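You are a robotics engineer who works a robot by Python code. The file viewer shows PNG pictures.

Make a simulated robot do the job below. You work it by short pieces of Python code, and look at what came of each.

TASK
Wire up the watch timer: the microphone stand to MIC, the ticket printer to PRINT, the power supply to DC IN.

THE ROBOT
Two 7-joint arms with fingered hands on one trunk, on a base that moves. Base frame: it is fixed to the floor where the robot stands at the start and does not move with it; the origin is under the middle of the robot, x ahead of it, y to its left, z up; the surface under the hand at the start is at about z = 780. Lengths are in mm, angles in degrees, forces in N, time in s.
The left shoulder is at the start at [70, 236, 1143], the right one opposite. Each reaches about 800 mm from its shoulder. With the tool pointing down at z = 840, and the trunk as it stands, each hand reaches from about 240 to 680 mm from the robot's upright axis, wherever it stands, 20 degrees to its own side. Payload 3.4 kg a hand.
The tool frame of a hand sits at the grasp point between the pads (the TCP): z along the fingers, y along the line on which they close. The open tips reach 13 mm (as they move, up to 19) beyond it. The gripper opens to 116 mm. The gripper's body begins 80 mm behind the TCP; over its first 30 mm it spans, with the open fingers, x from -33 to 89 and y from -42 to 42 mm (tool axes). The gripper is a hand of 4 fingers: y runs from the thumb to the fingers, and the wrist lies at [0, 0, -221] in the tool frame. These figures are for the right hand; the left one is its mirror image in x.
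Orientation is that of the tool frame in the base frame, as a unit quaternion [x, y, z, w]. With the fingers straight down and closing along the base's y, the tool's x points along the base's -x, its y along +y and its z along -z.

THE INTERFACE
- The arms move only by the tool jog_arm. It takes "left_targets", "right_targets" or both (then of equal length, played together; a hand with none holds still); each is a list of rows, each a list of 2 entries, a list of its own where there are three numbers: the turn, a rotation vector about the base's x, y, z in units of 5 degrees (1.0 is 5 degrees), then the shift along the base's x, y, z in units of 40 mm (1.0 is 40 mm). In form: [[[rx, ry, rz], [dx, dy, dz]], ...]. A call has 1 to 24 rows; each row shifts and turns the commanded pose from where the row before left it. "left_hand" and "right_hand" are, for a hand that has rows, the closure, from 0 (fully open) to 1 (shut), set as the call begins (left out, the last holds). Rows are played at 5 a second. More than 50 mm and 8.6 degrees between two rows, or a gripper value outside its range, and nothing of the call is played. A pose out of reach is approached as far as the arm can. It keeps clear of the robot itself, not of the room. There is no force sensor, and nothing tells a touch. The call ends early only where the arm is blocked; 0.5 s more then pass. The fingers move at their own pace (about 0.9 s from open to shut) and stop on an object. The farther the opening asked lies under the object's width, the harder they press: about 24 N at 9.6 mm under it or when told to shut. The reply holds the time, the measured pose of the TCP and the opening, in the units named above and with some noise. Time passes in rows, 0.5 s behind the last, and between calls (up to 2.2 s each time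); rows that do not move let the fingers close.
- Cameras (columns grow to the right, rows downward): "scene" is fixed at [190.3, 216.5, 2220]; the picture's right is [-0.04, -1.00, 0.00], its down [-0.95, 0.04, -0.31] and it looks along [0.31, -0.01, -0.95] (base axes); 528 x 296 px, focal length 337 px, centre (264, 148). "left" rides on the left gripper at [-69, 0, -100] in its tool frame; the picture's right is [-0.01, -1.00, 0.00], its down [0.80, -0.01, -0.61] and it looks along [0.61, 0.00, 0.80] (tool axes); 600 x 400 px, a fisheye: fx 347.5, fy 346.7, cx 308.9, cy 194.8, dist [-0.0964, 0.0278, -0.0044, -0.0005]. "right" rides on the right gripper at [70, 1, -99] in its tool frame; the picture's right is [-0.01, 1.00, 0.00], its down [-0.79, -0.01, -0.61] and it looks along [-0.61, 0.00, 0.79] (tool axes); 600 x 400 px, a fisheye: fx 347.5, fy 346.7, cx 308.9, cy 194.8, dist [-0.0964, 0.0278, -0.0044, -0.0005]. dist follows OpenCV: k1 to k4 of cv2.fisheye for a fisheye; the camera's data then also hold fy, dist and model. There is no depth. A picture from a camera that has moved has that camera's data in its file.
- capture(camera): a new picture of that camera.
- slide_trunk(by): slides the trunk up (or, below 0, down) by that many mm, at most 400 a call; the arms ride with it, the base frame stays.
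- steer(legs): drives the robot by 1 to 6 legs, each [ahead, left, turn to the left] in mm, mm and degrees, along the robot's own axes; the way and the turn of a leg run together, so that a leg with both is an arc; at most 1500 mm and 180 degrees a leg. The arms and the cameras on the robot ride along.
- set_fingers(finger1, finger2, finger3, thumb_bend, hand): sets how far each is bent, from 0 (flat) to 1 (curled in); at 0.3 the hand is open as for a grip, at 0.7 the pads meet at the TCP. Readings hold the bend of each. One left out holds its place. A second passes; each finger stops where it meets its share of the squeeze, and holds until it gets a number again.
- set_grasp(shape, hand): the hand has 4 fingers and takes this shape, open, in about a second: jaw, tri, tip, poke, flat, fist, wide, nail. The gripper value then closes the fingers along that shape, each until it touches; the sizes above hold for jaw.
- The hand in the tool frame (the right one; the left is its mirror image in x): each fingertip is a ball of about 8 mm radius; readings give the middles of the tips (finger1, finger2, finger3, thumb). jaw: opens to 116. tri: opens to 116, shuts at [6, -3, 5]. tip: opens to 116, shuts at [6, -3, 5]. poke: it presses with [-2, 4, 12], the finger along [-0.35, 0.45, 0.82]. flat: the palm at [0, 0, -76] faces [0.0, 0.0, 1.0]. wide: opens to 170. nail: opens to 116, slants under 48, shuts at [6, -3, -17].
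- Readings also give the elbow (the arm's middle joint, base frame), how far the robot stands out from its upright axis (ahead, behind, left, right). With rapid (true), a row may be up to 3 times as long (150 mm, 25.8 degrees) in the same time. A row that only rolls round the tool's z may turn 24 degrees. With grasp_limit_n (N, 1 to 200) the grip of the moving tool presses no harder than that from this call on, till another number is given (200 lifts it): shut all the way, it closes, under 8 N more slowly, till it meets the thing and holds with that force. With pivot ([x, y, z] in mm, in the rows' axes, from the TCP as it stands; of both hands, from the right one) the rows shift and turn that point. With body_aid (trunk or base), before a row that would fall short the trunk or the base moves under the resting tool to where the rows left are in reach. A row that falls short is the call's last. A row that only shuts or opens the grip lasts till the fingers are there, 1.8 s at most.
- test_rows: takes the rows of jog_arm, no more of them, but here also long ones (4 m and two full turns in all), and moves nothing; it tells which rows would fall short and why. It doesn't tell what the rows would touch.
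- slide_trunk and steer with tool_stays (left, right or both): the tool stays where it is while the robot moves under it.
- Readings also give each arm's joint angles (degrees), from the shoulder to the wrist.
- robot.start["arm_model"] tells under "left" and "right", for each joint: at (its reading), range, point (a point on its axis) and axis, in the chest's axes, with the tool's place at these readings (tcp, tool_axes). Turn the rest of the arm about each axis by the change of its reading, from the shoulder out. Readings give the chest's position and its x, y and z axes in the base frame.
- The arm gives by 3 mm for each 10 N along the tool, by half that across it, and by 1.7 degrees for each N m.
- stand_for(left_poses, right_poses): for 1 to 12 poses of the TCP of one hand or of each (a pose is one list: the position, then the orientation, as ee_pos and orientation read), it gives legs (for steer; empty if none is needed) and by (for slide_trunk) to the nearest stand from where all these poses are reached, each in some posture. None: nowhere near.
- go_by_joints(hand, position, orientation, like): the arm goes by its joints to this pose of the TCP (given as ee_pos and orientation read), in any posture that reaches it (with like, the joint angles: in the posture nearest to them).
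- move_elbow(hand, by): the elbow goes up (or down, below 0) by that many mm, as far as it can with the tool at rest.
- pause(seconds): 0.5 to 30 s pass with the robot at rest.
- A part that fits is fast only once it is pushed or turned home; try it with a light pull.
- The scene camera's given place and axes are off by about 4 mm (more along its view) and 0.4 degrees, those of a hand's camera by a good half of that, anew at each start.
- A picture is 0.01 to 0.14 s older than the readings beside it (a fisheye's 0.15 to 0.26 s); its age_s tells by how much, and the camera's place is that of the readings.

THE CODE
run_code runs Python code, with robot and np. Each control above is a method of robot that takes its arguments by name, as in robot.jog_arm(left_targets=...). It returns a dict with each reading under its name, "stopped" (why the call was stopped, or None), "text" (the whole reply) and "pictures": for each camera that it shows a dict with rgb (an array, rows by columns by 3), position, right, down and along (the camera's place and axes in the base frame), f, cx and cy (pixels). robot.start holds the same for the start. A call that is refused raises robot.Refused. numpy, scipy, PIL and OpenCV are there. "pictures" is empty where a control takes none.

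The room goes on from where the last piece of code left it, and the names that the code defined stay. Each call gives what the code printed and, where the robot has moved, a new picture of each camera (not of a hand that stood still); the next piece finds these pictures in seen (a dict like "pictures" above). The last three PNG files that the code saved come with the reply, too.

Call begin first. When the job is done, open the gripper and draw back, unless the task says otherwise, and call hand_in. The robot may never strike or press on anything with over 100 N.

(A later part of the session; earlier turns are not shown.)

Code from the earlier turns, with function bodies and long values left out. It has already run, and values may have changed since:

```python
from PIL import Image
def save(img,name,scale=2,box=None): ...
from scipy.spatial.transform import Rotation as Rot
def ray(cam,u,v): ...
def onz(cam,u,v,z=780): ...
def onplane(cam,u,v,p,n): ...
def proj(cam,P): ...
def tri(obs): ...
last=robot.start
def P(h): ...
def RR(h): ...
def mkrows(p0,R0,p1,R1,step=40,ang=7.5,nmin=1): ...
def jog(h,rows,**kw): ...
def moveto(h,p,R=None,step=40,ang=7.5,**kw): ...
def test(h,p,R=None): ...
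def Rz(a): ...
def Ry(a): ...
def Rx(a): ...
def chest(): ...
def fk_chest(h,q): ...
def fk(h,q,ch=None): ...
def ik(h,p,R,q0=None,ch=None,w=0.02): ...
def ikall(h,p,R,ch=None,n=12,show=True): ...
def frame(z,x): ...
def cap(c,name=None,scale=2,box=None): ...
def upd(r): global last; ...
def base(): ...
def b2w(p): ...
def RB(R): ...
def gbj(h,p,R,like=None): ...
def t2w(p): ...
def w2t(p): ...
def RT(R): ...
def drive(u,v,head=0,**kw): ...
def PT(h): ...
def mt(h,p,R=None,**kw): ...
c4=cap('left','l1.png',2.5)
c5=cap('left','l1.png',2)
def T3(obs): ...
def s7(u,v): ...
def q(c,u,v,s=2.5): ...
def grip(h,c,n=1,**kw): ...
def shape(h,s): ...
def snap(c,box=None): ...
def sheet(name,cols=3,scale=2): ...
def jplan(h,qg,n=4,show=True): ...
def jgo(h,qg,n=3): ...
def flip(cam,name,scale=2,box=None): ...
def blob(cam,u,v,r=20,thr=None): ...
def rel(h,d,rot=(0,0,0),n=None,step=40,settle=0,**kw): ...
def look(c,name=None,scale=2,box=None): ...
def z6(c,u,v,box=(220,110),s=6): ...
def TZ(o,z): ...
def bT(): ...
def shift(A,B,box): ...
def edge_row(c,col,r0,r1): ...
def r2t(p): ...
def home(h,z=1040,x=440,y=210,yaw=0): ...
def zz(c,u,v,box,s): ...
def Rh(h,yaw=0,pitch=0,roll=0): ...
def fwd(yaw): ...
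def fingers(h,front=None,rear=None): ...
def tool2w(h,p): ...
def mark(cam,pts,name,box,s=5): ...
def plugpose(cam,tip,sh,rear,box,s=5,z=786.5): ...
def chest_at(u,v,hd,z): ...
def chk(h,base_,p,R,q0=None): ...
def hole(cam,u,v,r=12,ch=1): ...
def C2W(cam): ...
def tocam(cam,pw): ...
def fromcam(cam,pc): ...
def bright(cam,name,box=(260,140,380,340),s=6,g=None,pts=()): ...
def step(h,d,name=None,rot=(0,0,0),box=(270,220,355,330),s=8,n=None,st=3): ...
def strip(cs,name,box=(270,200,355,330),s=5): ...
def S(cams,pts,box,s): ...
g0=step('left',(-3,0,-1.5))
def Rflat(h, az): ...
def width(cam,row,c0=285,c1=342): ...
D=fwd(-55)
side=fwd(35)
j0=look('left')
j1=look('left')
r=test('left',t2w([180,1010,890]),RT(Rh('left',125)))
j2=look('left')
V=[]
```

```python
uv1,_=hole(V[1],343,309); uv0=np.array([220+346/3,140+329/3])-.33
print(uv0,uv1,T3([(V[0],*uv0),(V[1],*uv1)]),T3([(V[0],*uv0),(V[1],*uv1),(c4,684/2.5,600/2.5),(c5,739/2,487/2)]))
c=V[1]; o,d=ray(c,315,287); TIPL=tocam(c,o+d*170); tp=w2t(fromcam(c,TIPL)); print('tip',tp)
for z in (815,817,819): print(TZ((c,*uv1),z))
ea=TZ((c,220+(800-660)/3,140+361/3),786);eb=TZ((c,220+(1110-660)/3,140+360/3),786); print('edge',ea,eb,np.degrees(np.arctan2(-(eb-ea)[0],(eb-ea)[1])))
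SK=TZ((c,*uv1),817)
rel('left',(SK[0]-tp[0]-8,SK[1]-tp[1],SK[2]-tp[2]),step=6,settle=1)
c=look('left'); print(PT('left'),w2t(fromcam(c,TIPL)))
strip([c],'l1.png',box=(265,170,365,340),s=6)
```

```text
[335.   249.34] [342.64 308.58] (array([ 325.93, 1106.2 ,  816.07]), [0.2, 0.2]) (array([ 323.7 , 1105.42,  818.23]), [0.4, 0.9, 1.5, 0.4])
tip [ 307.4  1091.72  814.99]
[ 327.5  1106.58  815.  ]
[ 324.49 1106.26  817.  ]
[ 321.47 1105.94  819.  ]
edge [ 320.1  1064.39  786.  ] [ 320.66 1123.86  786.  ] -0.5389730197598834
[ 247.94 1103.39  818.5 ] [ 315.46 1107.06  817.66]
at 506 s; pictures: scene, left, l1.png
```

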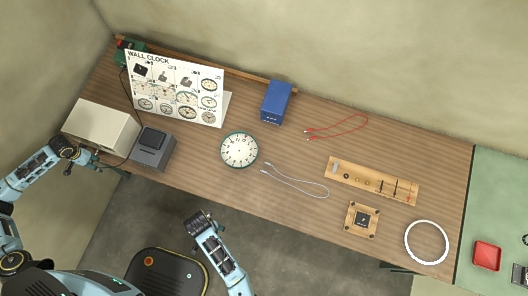

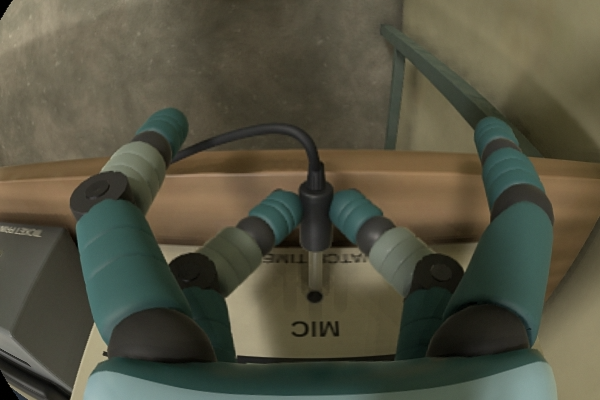

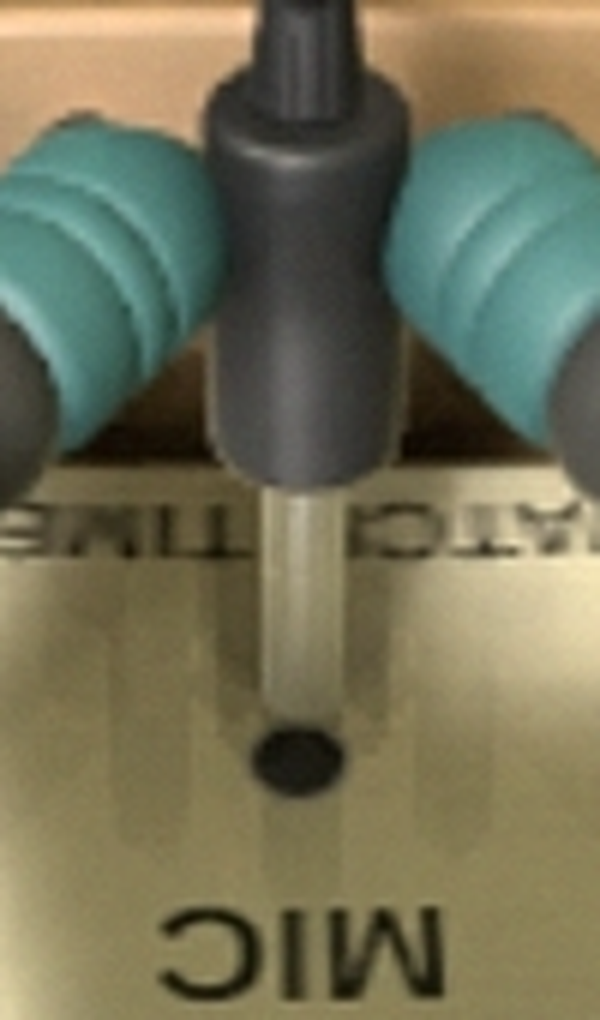

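```python
cs=[step('left',(4.5,-0.6,-0.5)),step('left',(3,0,0))]
strip(cs,'l1.png',box=(283,240,348,330),s=9)
```

```text
cmd (4.5, -0.6, -0.5) T [ 253.99 1103.2   820.1 ] cam [ 185.6 1104.1  920.1] tips [ 18.8  12.    5.2  19.1 -12.8   5.6]
cmd (3, 0, 0) T [ 254.4  1103.25  819.5 ] cam [ 187.24 1105.14  919.7 ] tips [ 18.8  12.    5.2  19.1 -12.8   5.6]
at 508 s; pictures: scene, left, l1.png
```

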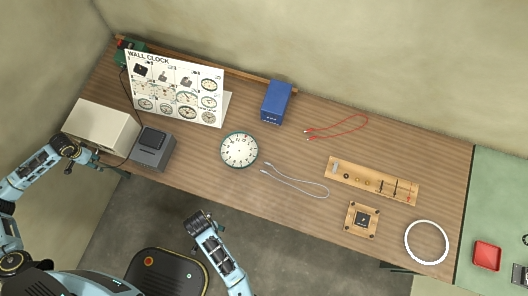

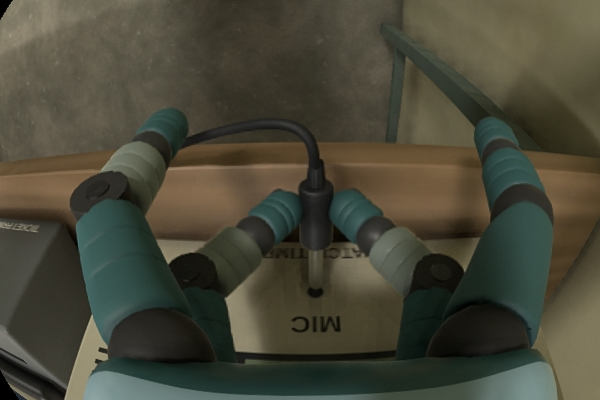

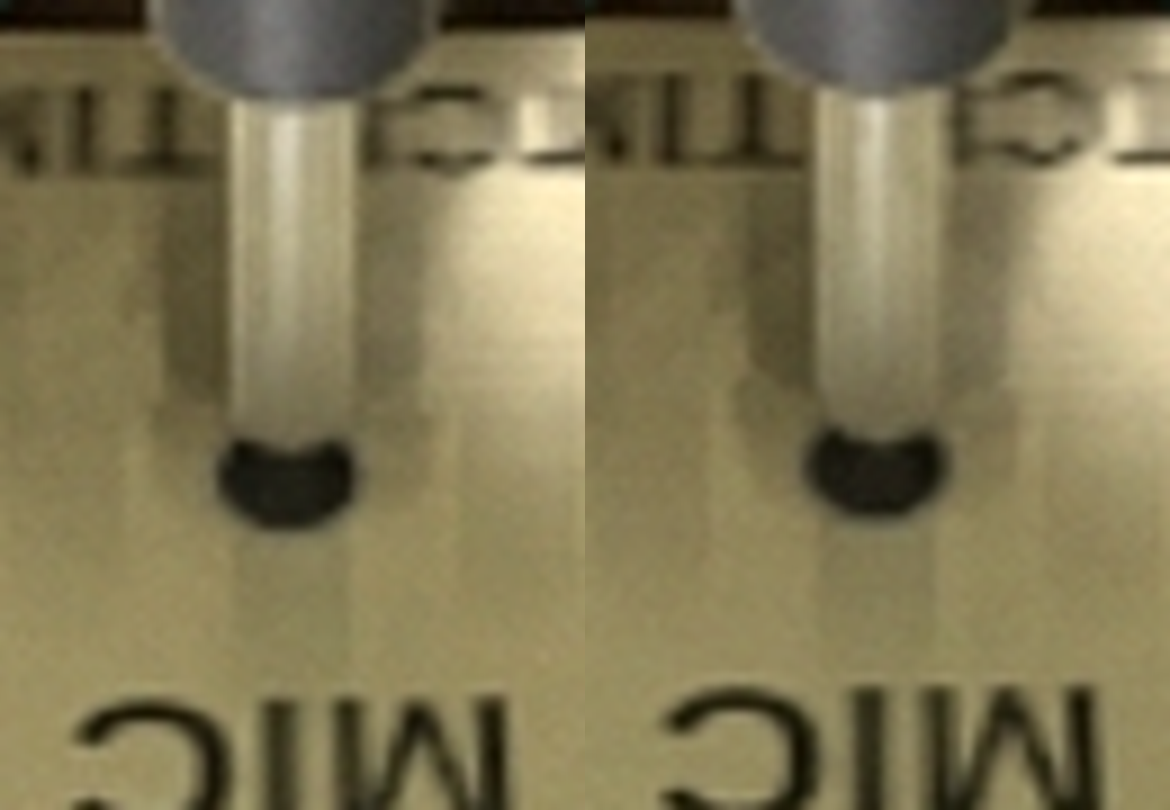

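```python
rel('left',(-4.5,0,0),settle=1)
cs=[step('left',(0,0,3.0)),step('left',(3,0,0))]
strip(cs,'l1.png',box=(283,240,348,330),s=9)
```

```text
cmd (0, 0, 3.0) T [ 252.16 1102.94  822.6 ] cam [ 183.32 1104.2   922.4 ] tips [ 18.8  12.    5.2  19.1 -12.8   5.6]
cmd (3, 0, 0) T [ 255.47 1104.08  823.  ] cam [ 187.07 1105.29  922.3 ] tips [ 18.8  12.    5.2  19.1 -12.8   5.6]
at 511 s; pictures: scene, left, l1.png
```

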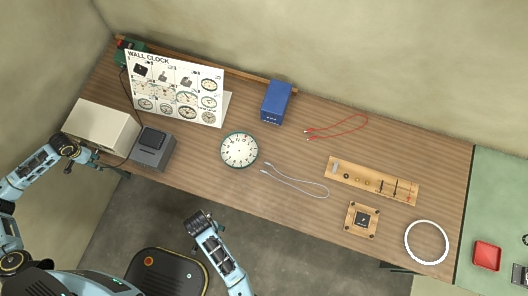

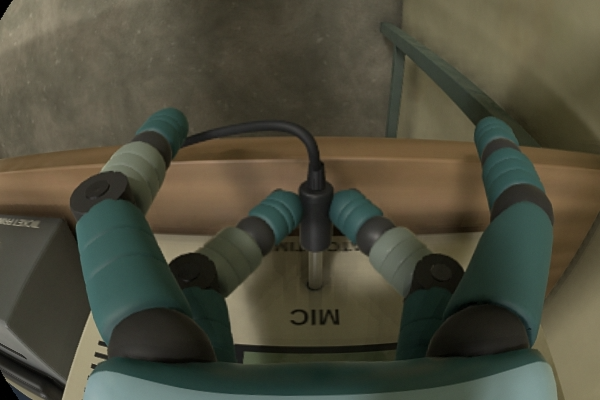

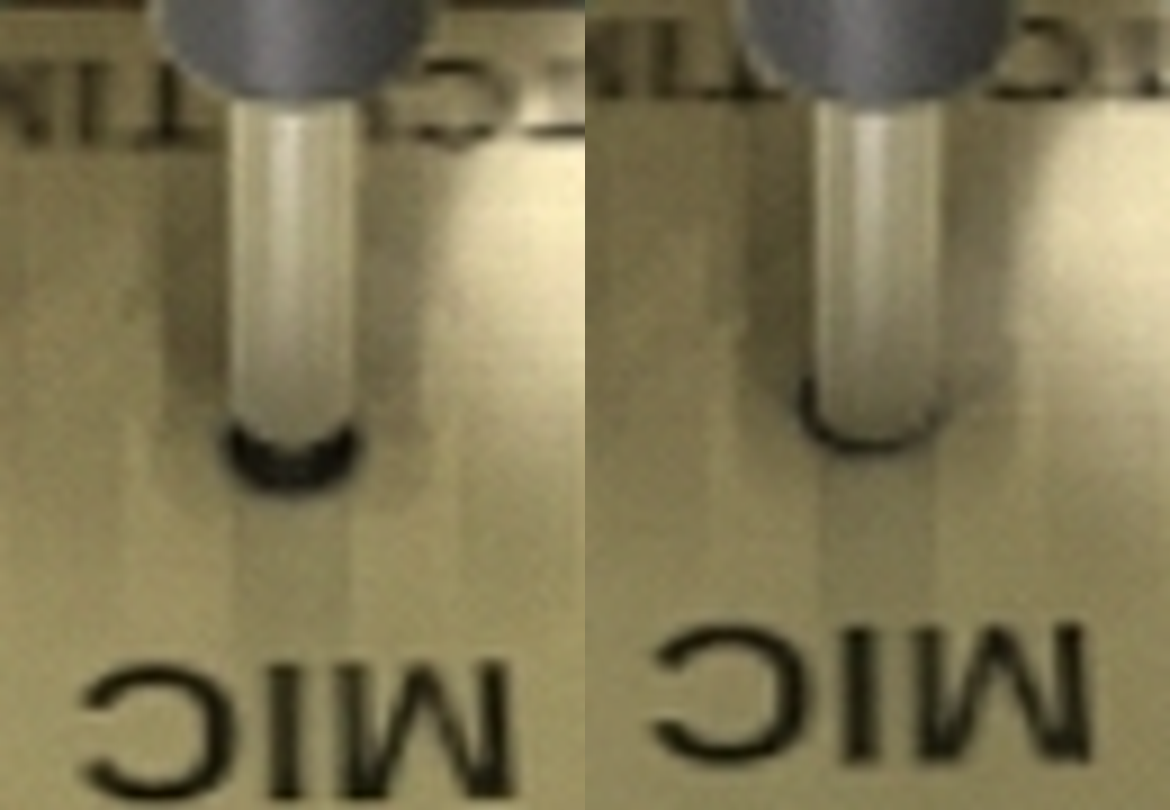

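```python
c0=cs[-1]
cs=[step('left',(3,-0.3,0.3)),step('left',(4,0,1.0)),step('left',(4,0,0.5))]
strip([c0]+cs,'l1.png',box=(270,155,360,335),s=4)
```

```text
cmd (3, -0.3, 0.3) T [ 259.41 1103.85  822.6 ] cam [ 191.43 1103.94  923.6 ] tips [ 18.8  12.    5.2  19.1 -12.8   5.6]
cmd (4, 0, 1.0) T [ 260.75 1103.4   823.4 ] cam [ 194.19 1104.55  924.3 ] tips [ 18.8  12.    5.2  19.1 -12.8   5.6]
cmd (4, 0, 0.5) T [ 262.89 1103.67  824.3 ] cam [ 196.2  1104.02  924.2 ] tips [ 18.8  12.    5.2  19.1 -12.8   5.6]
at 515 s; pictures: scene, left, l1.png
```

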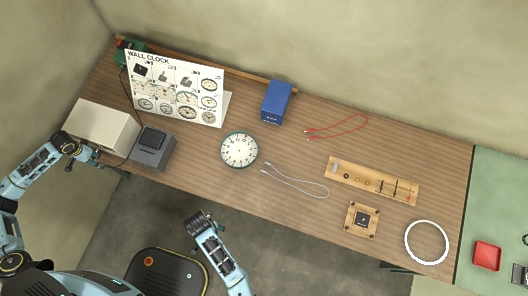

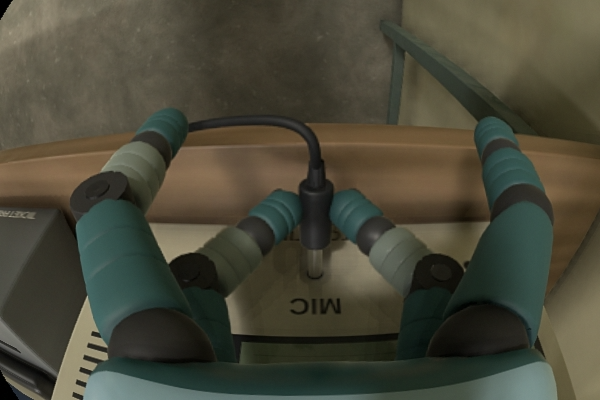

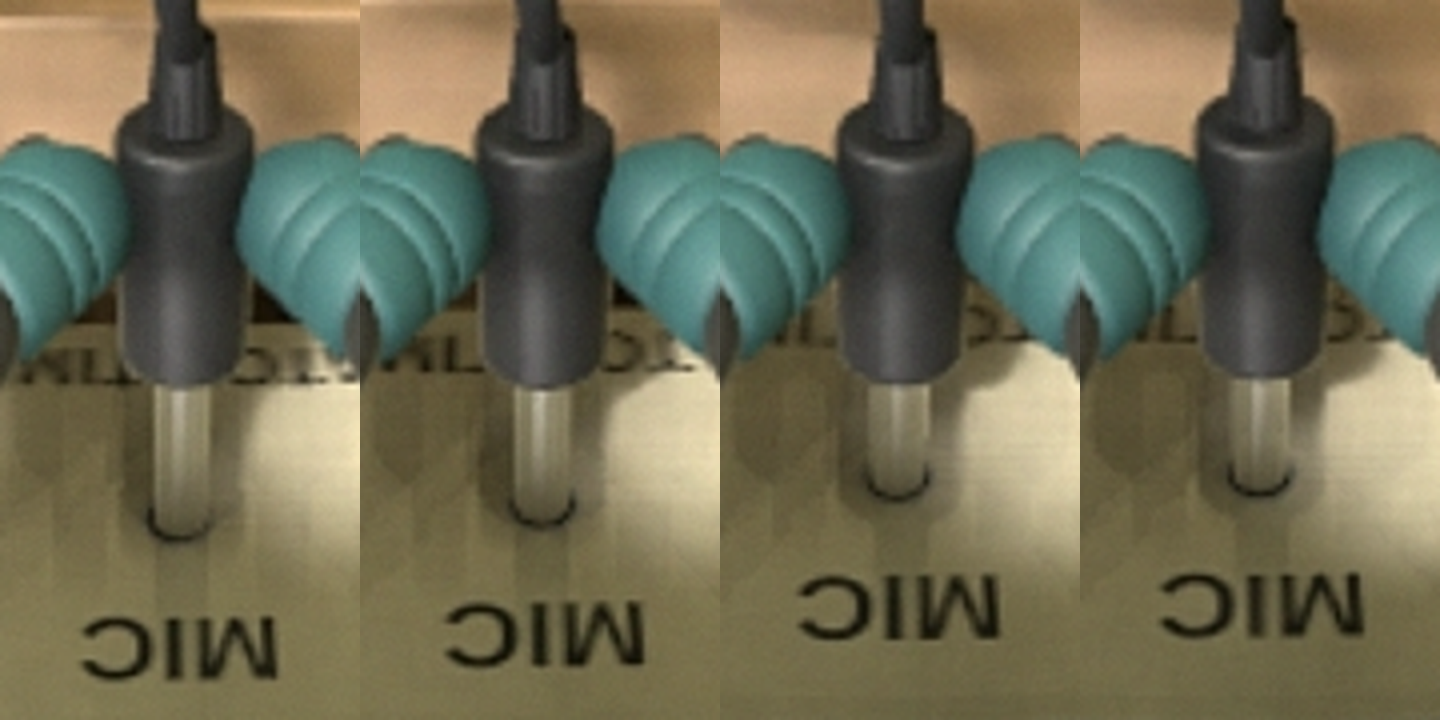

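```python
c0=cs[-1]
cs=[step('left',(0,-1,1.2)),step('left',(3,0,0)),step('left',(3,0,0))]
strip([c0]+cs,'l1.png',box=(270,140,360,320),s=4)
```

```text
cmd (0, -1, 1.2) T [ 264.09 1101.34  825.8 ] cam [ 197.25 1103.24  925.8 ] tips [ 19.5   9.9   5.2  19.1 -12.8   5.6]
cmd (3, 0, 0) T [ 267.51 1102.19  825.4 ] cam [ 200.85 1104.17  924.9 ] tips [ 19.4   8.6   3.7  18.6 -10.6   4.4]
cmd (3, 0, 0) T [ 269.32 1101.92  826.  ] cam [ 202.73 1104.56  925.3 ] tips [ 19.4   8.6   3.7  18.6 -10.6   4.4]
at 519 s; pictures: scene, left, l1.png
```

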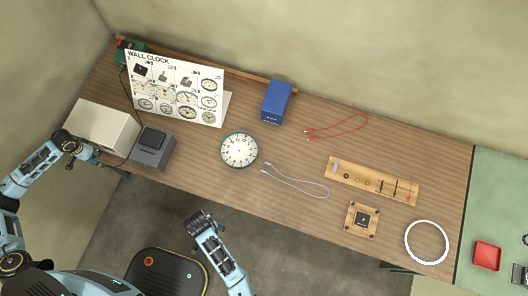

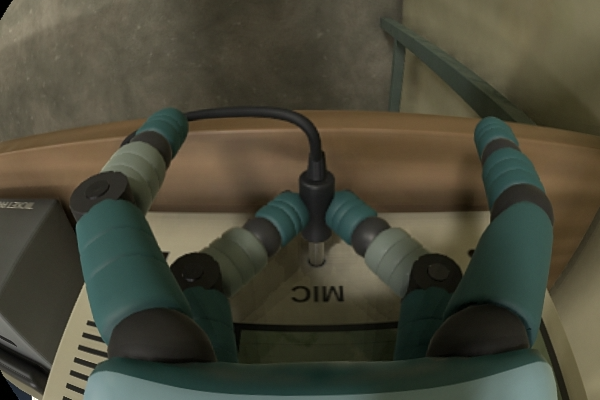

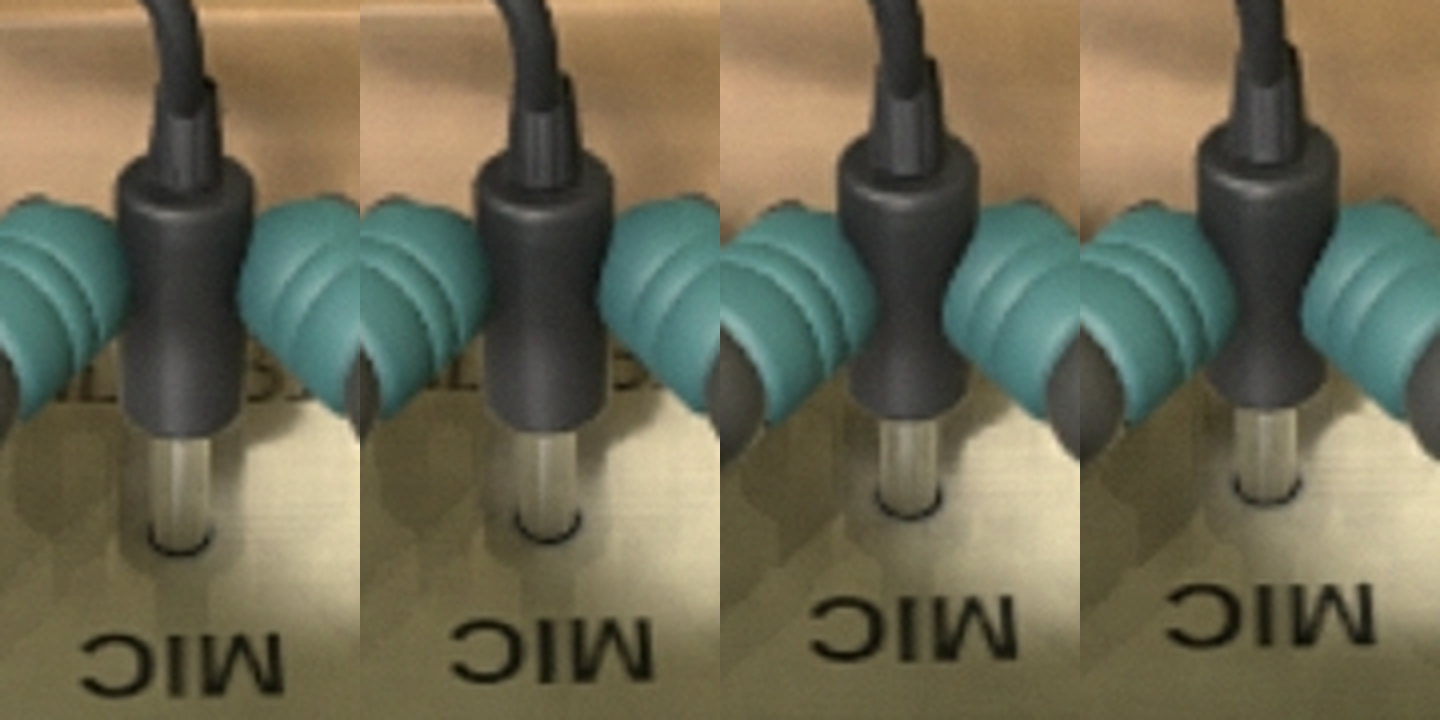

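```python
fingers('left',front=0.60); upd(robot.pause(seconds=1))
W=[step('left',(0,0,25),st=8),step('left',(-45,0,-15),st=10),step('left',(15,0,-13),st=8)]
strip(W,'l1.png',box=(275,100,355,330),s=5)
```

```text
left tips [[-18.9, 66.9, 4.8], [18.6, 22.9, 3.5], [18.4, -22.8, 4.1], [-18.1, -69.2, 3.6]] bend [0.29, 0.61, 0.6, 0.24] gap 120.9
cmd (0, 0, 25) T [ 273.17 1101.33  851.3 ] cam [ 204.83 1101.82  950.  ] tips [ 18.3  22.    4.9  18.6 -23.    4.3]
cmd (-45, 0, -15) T [ 227.74 1101.13  835.6 ] cam [ 158.87 1102.17  936.1 ] tips [ 18.3  22.    4.9  18.6 -23.    4.3]
cmd (15, 0, -13) T [ 242.19 1101.33  821.6 ] cam [ 175.2  1102.22  922.8 ] tips [ 18.3  22.    4.9  18.6 -23.    4.3]
at 526 s; pictures: scene, left, l1.png
```

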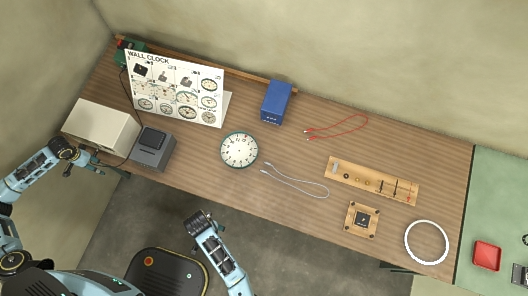

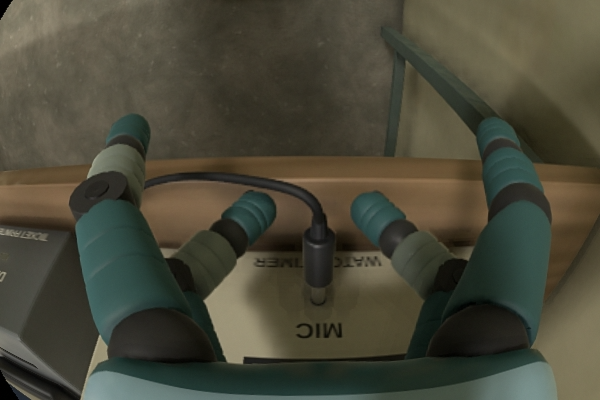

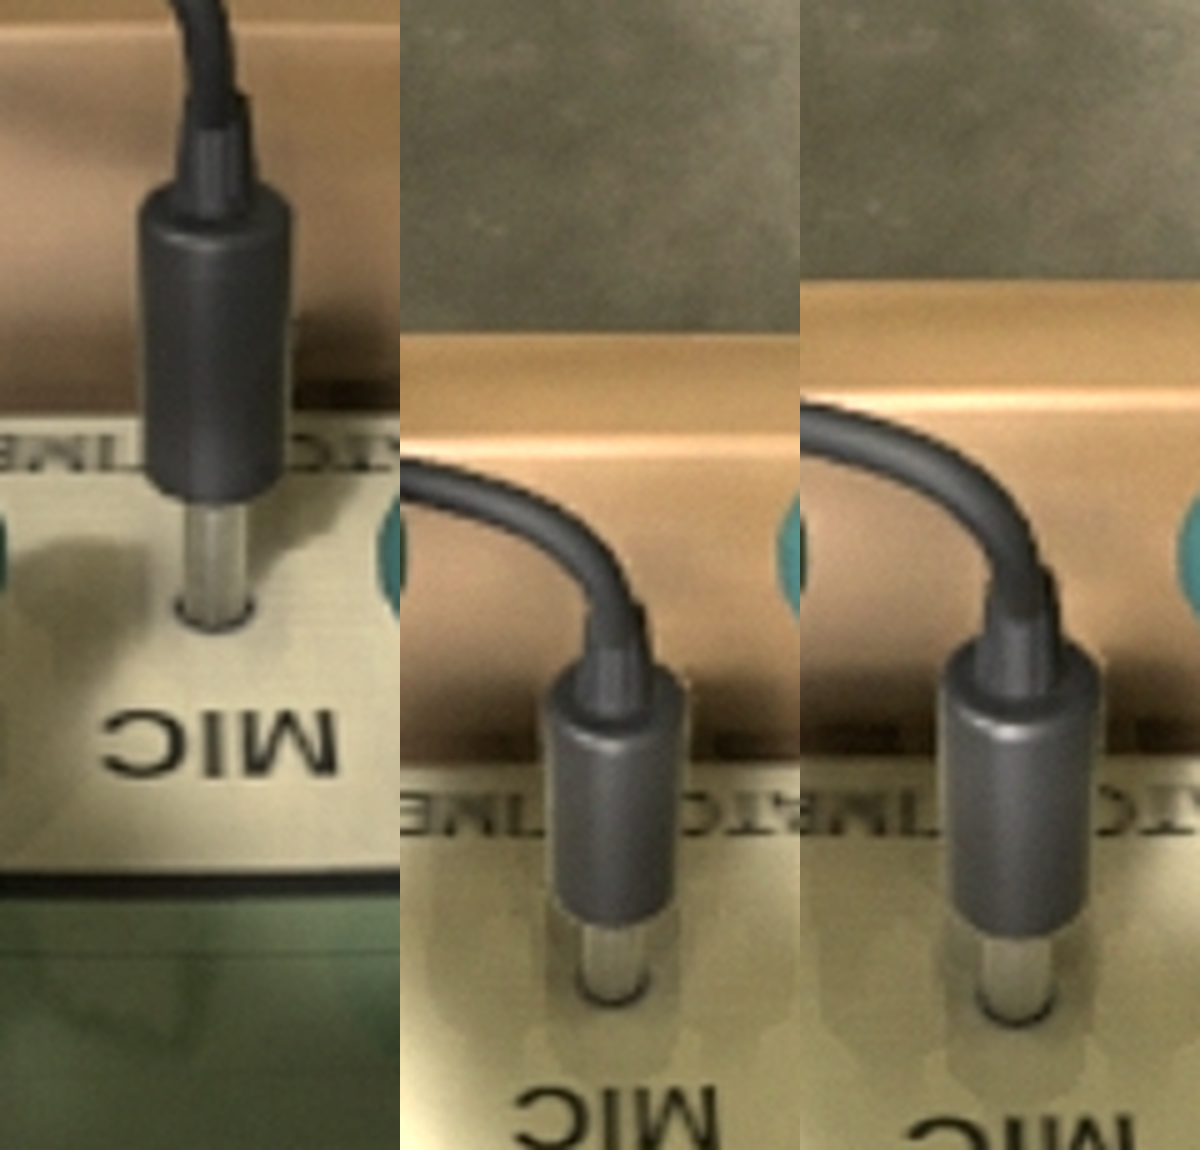

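```python
box=(275,100,355,330); R_={}
for nm,pts in dict(hole=[(214,607),(612,980),(1016,997)],shtop=[(215,505),(613,927),(1018,939)],rear=[(215,212),(617,700),(1023,682)]).items():
    R_[nm]=T3(S(W,pts,box,5)); print(nm,R_[nm])
print('ref grip g0:',[TZ(zz(g0,179,295,(270,150),4),z) for z in (815,816,817)],w2t(g0['position']))
c=W[-1]
o,d=ray(c,314,150+295/4); 
for D_ in (139,141,143): print(D_,R_['rear'][0]-w2t(o+d*D_))
```

```text
hole (array([ 322.87, 1105.29,  817.94]), [0.3, 0.3, 0.4])
shtop (array([ 304.92, 1105.17,  823.8 ]), [0.2, 0.3, 0.4])
rear (array([ 278.02, 1105.37,  816.44]), [0.4, 0.4, 0.5])
ref grip g0: [array([ 698.32, 1176.93,  815.  ]), array([ 697.42, 1176.9 ,  816.  ]), array([ 696.51, 1176.87,  817.  ])] [ 602.49 1173.62  920.6 ]
139 [ 9.56  1.93 -3.29]
141 [ 8.22  1.91 -1.81]
143 [ 6.88  1.89 -0.32]
at 526 s; pictures: none, as the robot has not moved
```

```python
q0=step('left',(8,1.6,-1.3))
fingers('left',front=0.72); upd(robot.pause(seconds=0.5)); q1=look('left')
cs=[step('left',(3,0,1.2)),step('left',(3,0,0))]
strip([q0,q1]+cs,'l1.png',box=(270,150,360,330),s=4)
```

```text
cmd (8, 1.6, -1.3) T [ 250.17 1104.55  820.9 ] cam [ 183.63 1105.92  922.2 ] tips [ 18.3  22.    4.9  18.6 -23.    4.3]
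left tips [[-18.7, 69.6, 4.1], [18.6, 8.6, 4.8], [19.1, -8.5, 4.2], [-18.1, -69.2, 3.6]] bend [0.27, 0.69, 0.7, 0.24] gap 122.7
cmd (3, 0, 1.2) T [ 253.18 1103.65  821.9 ] cam [ 185.54 1103.97  922.4 ] tips [18.6  8.6  4.8 19.1 -8.5  4.2]
cmd (3, 0, 0) T [ 255.89 1103.81  822.  ] cam [ 187.17 1105.33  921.6 ] tips [18.6  8.6  4.8 19.1 -8.5  4.2]
at 532 s; pictures: scene, left, l1.png
```

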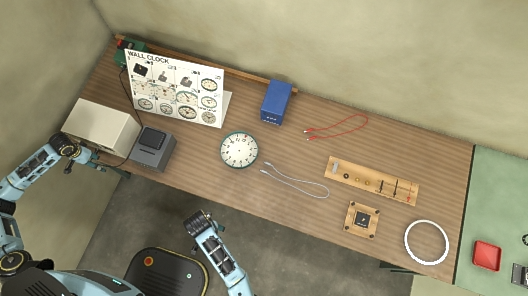

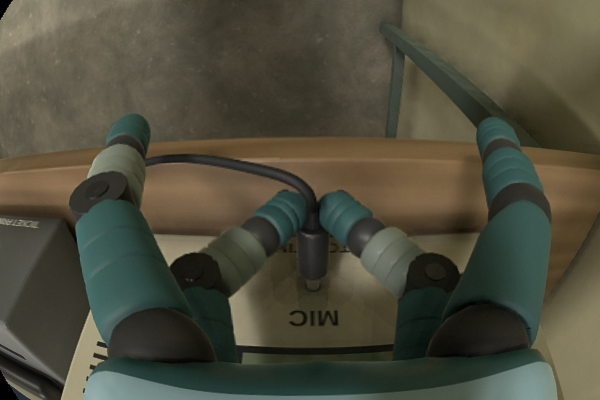

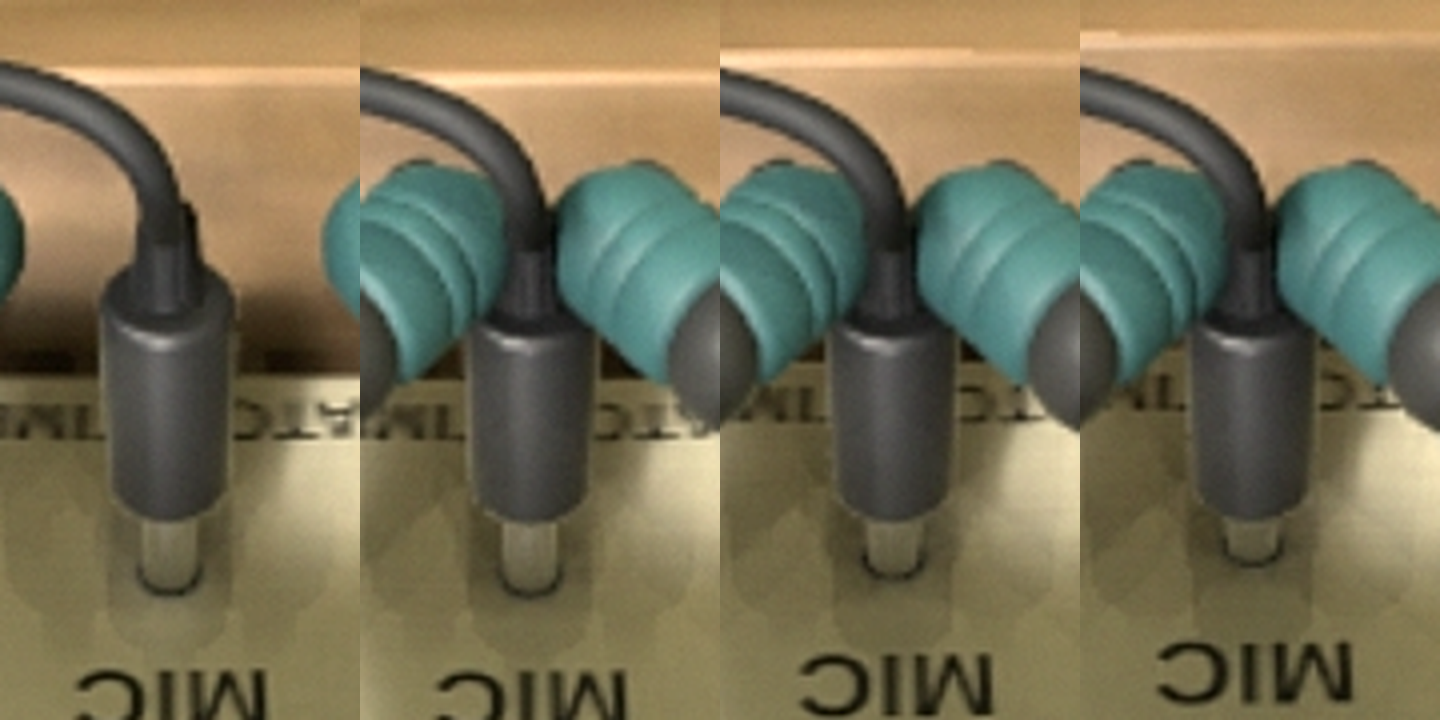

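```python
def track(c0,c,box): 
    s,m=shift(c0,c,box); return s.round(1),m
prev=cs[-1]; cs=[]
for d in (4,4,3,3):
    c=step('left',(d,0,0)); cs.append(c)
    print('   text',track(prev,c,(285,290,345,332)),'plug',track(prev,c,(296,218,332,250)),'edge',track(prev,c,(375,120,410,160))); prev=c
strip(cs,'l1.png',box=(270,150,360,330),s=4)
```

```text
cmd (4, 0, 0) T [ 257.43 1103.43  822.4 ] cam [ 189.93 1105.08  922.2 ] tips [18.6  8.6  4.8 19.1 -8.5  4.2]
   text (array([-0.5, -2.2], dtype=float32), 0.946) plug (array([ 0.1, -0.4], dtype=float32), 0.958) edge (array([ 0.1, -3.3], dtype=float32), 0.979)
cmd (4, 0, 0) T [ 261.62 1103.93  822.3 ] cam [ 193.   1105.17  923.9 ] tips [19.8  9.4  4.9 19.1 -8.5  4.2]
   text (array([ 0.5, -4.7], dtype=float32), 0.907) plug (array([ 0.1, -0. ], dtype=float32), 0.981) edge (array([ 0.7, -6.9], dtype=float32), 0.973)
cmd (3, 0, 0) T [ 266.62 1104.    823.1 ] cam [ 198.26 1105.65  922.6 ] tips [19.8  9.4  4.9 19.1 -8.5  4.2]
   text (array([ 0.1, -5.3], dtype=float32), 0.952) plug (array([ 0., -0.], dtype=float32), 0.987) edge (array([ 0.9, -6.9], dtype=float32), 0.973)
cmd (3, 0, 0) T [ 268.38 1104.98  823.5 ] cam [ 200.08 1105.37  922.9 ] tips [19.8  9.4  4.9 19.1 -8.5  4.2]
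   text (array([-1. , -3.9], dtype=float32), 0.972) plug (array([-0.1, -0. ], dtype=float32), 0.984) edge (array([ 0.6, -5.7], dtype=float32), 0.944)
at 537 s; pictures: scene, left, l1.png
```

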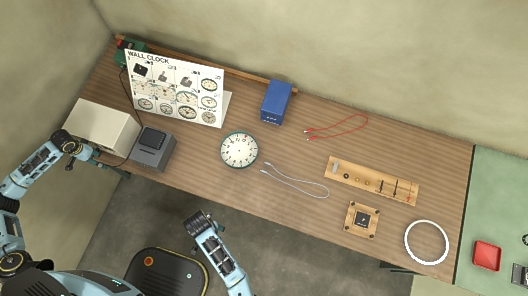

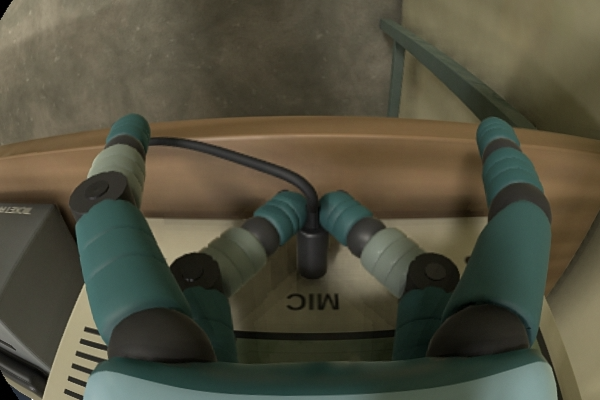

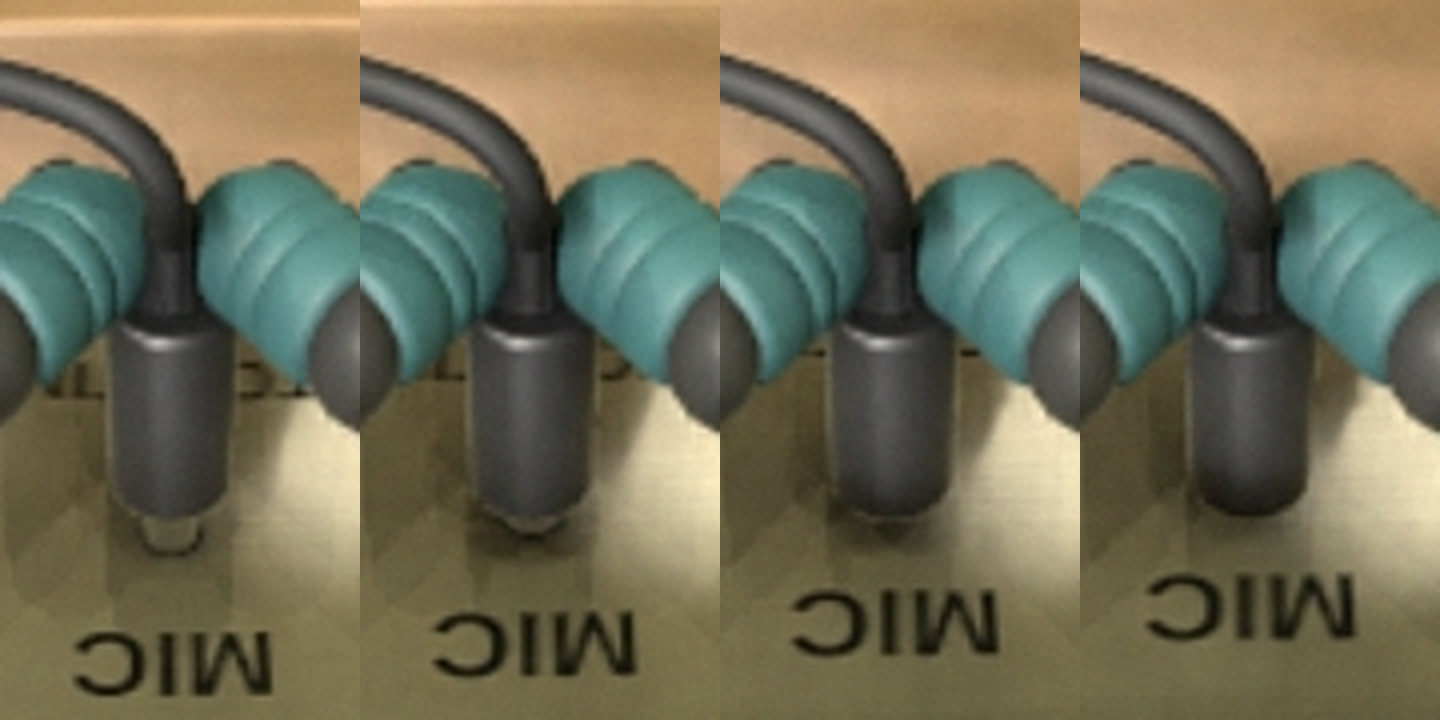

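```python
prev=cs[-1]; c0=prev; cs=[]
for d in (2,2,2):
    c=step('left',(d,0,0)); cs.append(c)
    print('   text',track(prev,c,(285,285,345,318)),'plug',track(prev,c,(296,218,332,250)),'edge',track(prev,c,(375,105,410,150))); prev=c
strip([c0]+cs,'l1.png',box=(270,150,360,330),s=4)
```

```text
cmd (2, 0, 0) T [ 268.47 1103.62  823.1 ] cam [ 200.68 1106.03  922.1 ] tips [18.7  9.1  5.4 19.1 -8.5  4.2]
   text (array([ 0.3, -0.1], dtype=float32), 0.987) plug (array([ 0.1, -0.1], dtype=float32), 0.99) edge (array([ 0.1, -0.8], dtype=float32), 0.985)
cmd (2, 0, 0) T [ 268.92 1103.26  822.8 ] cam [ 201.95 1106.08  923.7 ] tips [19.   9.2  4.2 19.3 -8.8  4.3]
   text (array([0.9, 0.1], dtype=float32), 0.988) plug (array([ 1. , -0.2], dtype=float32), 0.969) edge (array([ 0.3, -0.3], dtype=float32), 0.981)
cmd (2, 0, 0) T [ 269.22 1105.3   822.6 ] cam [ 202.26 1106.09  923.7 ] tips [19.   9.2  4.2 19.3 -8.8  4.3]
   text (array([-0.1, -0.1], dtype=float32), 0.996) plug (array([ 0. , -0.2], dtype=float32), 0.987) edge (array([ 0. , -0.2], dtype=float32), 0.992)
at 541 s; pictures: scene, l1.png
```

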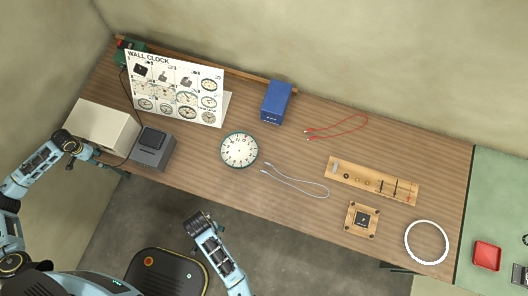

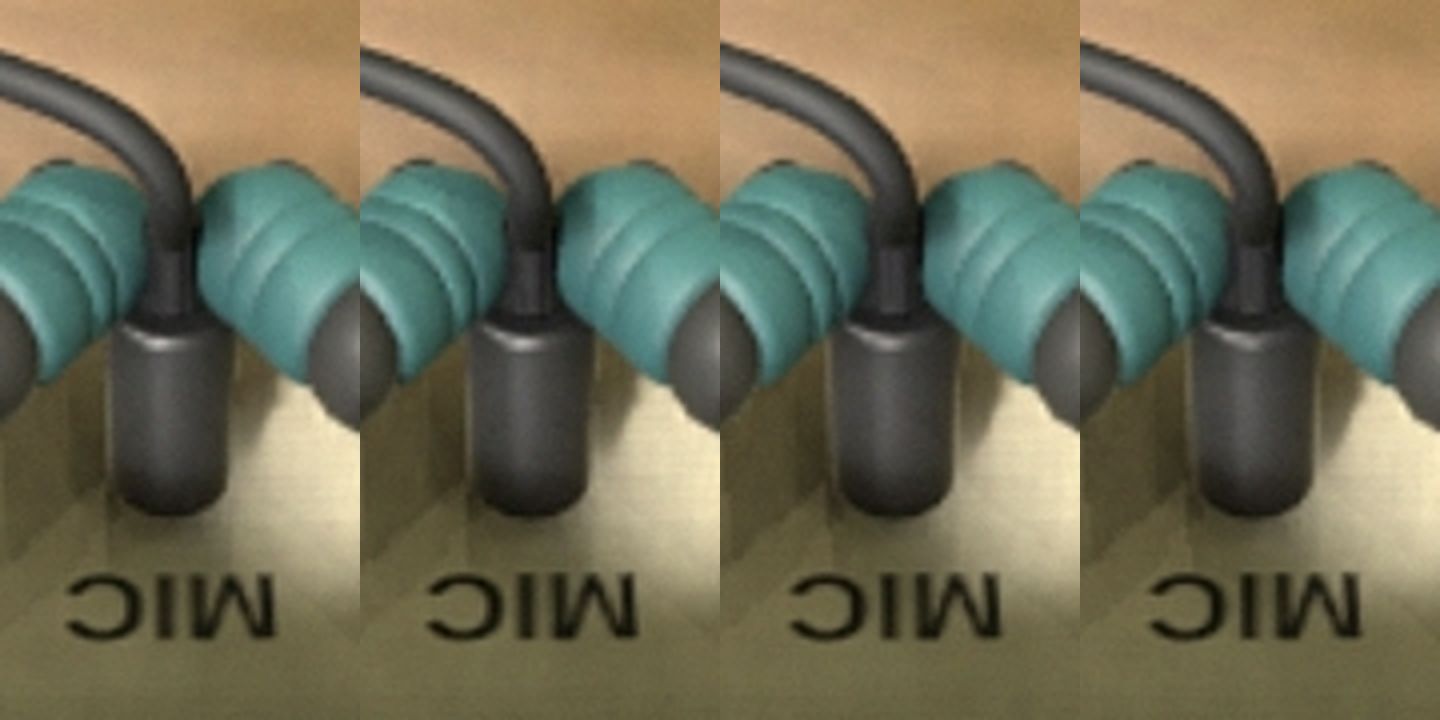

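```python
c=step('left',(-7.5,0,0))
fingers('left',front=0.55); upd(robot.pause(seconds=1))
rel('left',(0,0,45),step=12)
mt('left',[235,1105,880],Rh('left'),step=20)
o1=look('left')
mt('left',[270,1105,950],Rh('left'),step=20)
o2=look('left')
mt('left',[370,1105,960],Rh('left'),step=25)
o3=look('left')
save(o1['rgb'],'l1.png',2); bright(o3,'l2.png',box=(200,0,420,130),s=5);
```

```text
cmd (-7.5, 0, 0) T [ 269.03 1103.83  823.4 ] cam [ 200.65 1105.27  922.5 ] tips [19.   9.2  4.2 19.3 -8.8  4.3]
left tips [[-18.7, 69.6, 4.1], [19.3, 29.3, 5.4], [19.6, -29.3, 4.8], [-18.1, -69.2, 3.6]] bend [0.27, 0.55, 0.55, 0.24] gap 122.7
left T [ 234.9 1103.4  879. ] err [-0.1 -1.6 -1. ] ang 0.26 j [61.2, 65.9, -55.1, 100.2, 79.9, -99.9, -60.1] elbowT [ -43.64 1228.82 1052.7 ]
left T [ 270.71 1104.47  950.2 ] err [ 0.71 -0.53  0.2 ] ang 0.52 j [75.0, 57.5, -56.8, 87.6, 80.7, -110.0, -64.4] elbowT [   0.51 1205.99 1074.8 ]
left T [ 368.71 1106.37  959.1 ] err [-1.29  1.37 -0.9 ] ang 0.27 j [86.6, 34.6, -61.3, 46.9, 69.3, -107.1, -81.6] elbowT [  73.04 1123.32 1102.9 ]
at 550 s; pictures: scene, left, l1.png, l2.png
```

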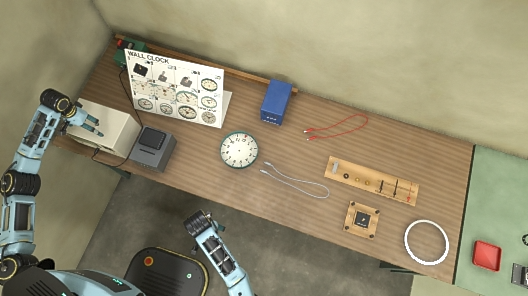

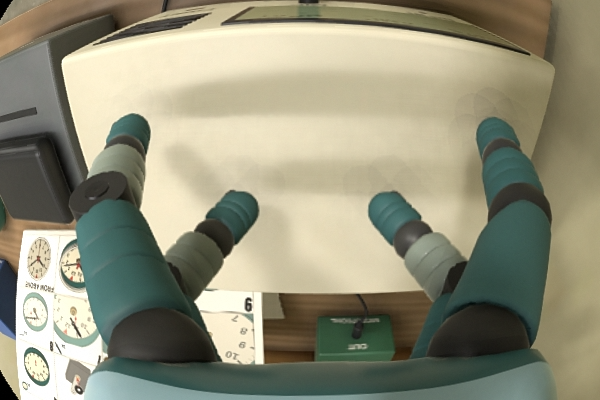

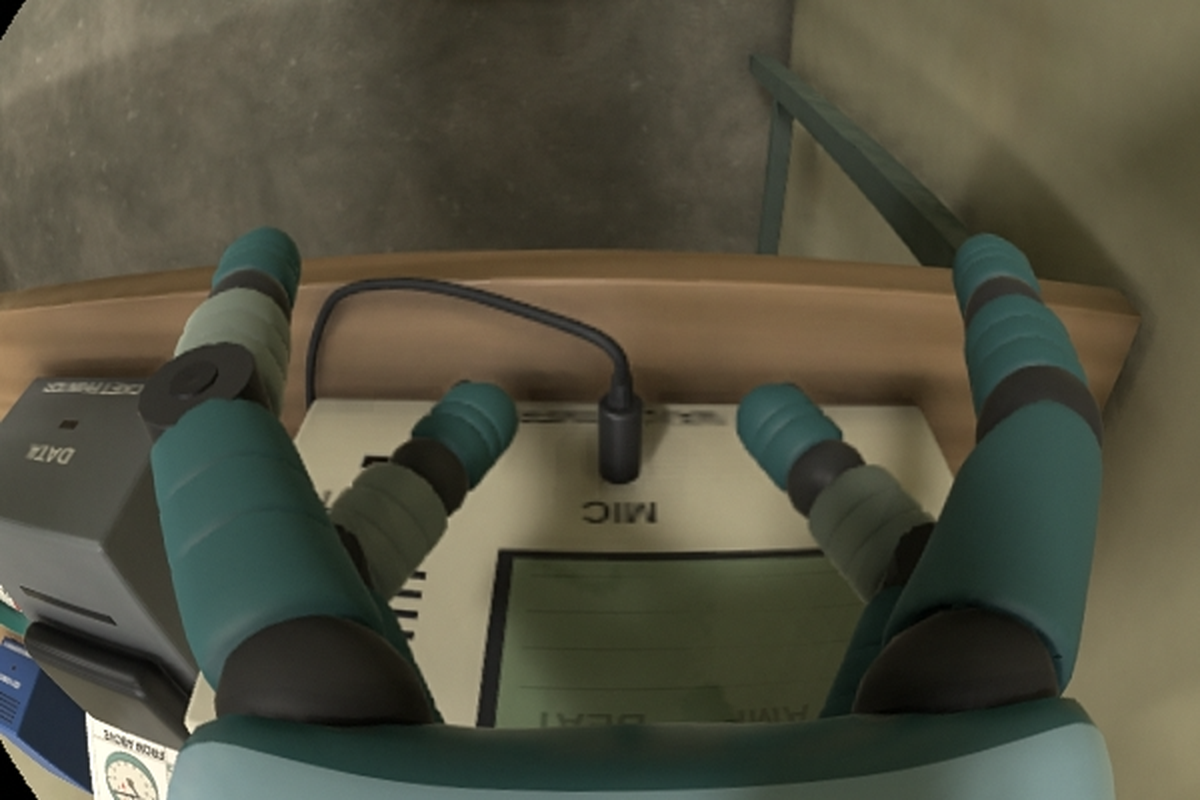

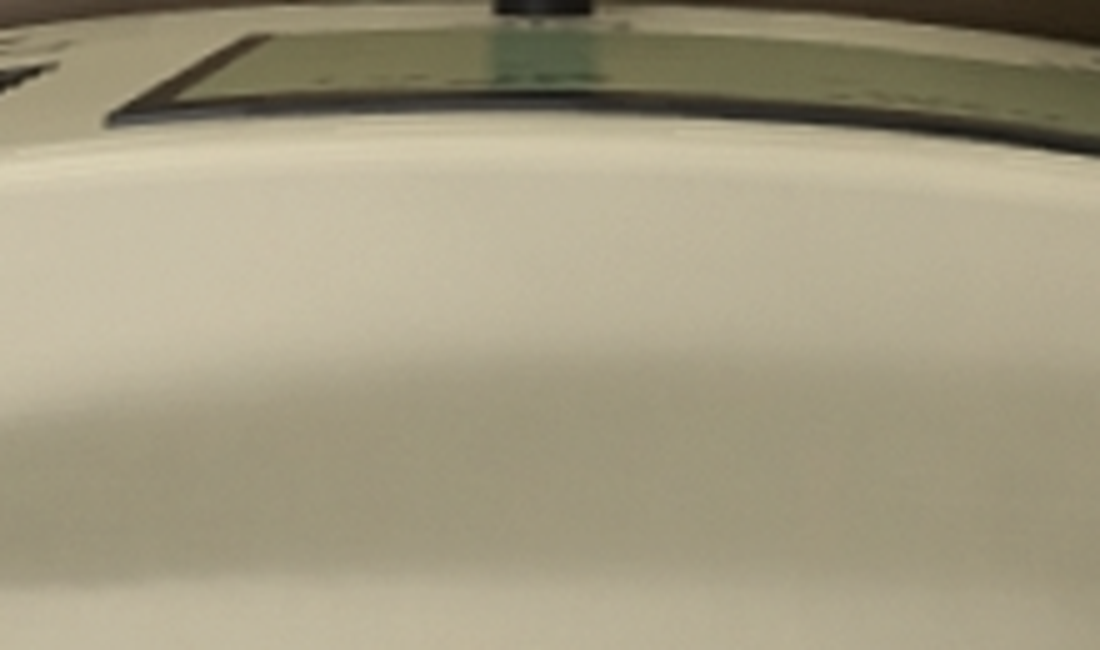

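```python
upd(robot.slide_trunk(by=90))
mt('left',[230,1000,1040],Rh('left'),step=35)
grip('left',0.7,n=3)
drive(-150,430,0)
print(PT('left'),PT('right'),last['chest position'])
def RA(yawplug,roll): # right hand facing the plug's tip, rolled about the plug axis
    return Rot.from_rotvec(fwd(yawplug)*np.radians(roll))*Rh('right',yawplug+180)
for yp in (0,-30,-45,-60,-90):
  for roll in (90,-90):
    R=RA(yp,roll); z=R.apply([0,0,1])
    if z[1]<-0.1 or z[0]<-0.1: continue
    print('plug yaw',yp,'roll',roll,'fingers',z.round(2))
    ikall('right',t2w([330,470,960]),RT(R),n=8)
```

```text
left T [ 228.51  996.2  1039.6 ] err [-1.49 -3.8  -0.4 ] ang 0.39 j [80.3, 55.0, -66.6, 104.9, 88.3, -106.1, -41.4] elbowT [  11.34 1195.1  1176.6 ]
left jaw c 0.7 gap 34.2 tips [[-18.4, 26.1, 4.5], [19.1, 26.0, 5.3], [18.9, -26.6, 5.2], [-17.6, -25.7, 4.7]] bend [0.58, 0.58, 0.58, 0.58]
base T [-153.91  423.1     0.  ] -0.5999999999999979 stands out [515.0, 263.0, 520.0, 553.0]
[ 311.6   664.85 1040.3 ] [ 218.77  161.5  1048.1 ] [6.5, 453.0, 1196.6]
plug yaw 0 roll 90 fingers [ 0.  1. -0.]
[ 35.1   25.49 -49.94  77.92 -45.64  54.83 -94.02] margin 48 elbow [ 99.55  58.82 998.62]
[ 26.44  16.31 -32.8   77.96 115.63 -63.91  93.36] margin 39 elbow [ 92.   100.31 969.38]
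plug yaw -30 roll 90 fingers [ 0.5   0.87 -0.  ]
[ 17.81  31.5  -48.16 104.61 -66.65  12.53 -78.89] margin 39 elbow [ 25.    58.99 970.97]
[  51.3    42.37  -88.8   104.62 -103.08  -17.27  -20.78] margin 39 elbow [  85.81   -5.71 1059.99]
[ 13.58  27.88 -42.57 104.62 103.59 -16.98 106.93] margin 39 elbow [ 17.43  76.89 958.84]
plug yaw -45 roll 90 fingers [ 0.71  0.71 -0.  ]
[ 46.53  39.55 -88.69 111.05 -60.9  -31.91 -67.18] margin 33 elbow [  83.87    6.9  1040.74]
[ 28.42  36.69 -68.78 111.05 -57.53 -20.44 -82.55] margin 33 elbow [ 44.96  32.74 995.83]
[ 29.62  37.04 -70.14 111.06 121.86  21.25  98.89] margin 33 elbow [ 47.58  30.37 998.76]
plug yaw -60 roll 90 fingers [ 0.87  0.5  -0.  ]
[ 44.66  32.3  -91.15 112.39 -51.32 -53.51 -80.12] margin 32 elbow [ 100.47   32.7  1022.08]
[  14.29   25.31  -60.07  112.4   -54.82  -33.21 -101.95] margin 32 elbow [ 21.53  92.7  951.31]
[ 14.2   25.26 -60.01 112.4  125.17  33.16  77.97] margin 32 elbow [ 21.31  93.05 951.11]
[ -19.05  -12.49  -25.    112.42 -143.34   15.83  -54.57] margin 11 elbow [-48.17 297.45 938.73]
plug yaw -90 roll 90 fingers [ 1.  0. -0.]
[ 19.7    7.18 -71.97  99.67 113.73  73.65  81.19] margin 30 elbow [ 75.09 165.53 941.73]
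[ 35.3   10.18 -86.25  99.68 -53.96 -86.05 -91.6 ] margin 29 elbow [125.38 132.04 974.74]
[  15.91    5.85  -68.51   99.69  -69.25  -70.27 -100.27] margin 29 elbow [ 62.71 176.58 936.01]
[  -2.7    -4.9   -51.92   99.69  -85.51  -51.19 -105.15] margin 18 elbow [  4.78 249.77 926.12]
at 558 s; pictures: scene, right, left
```

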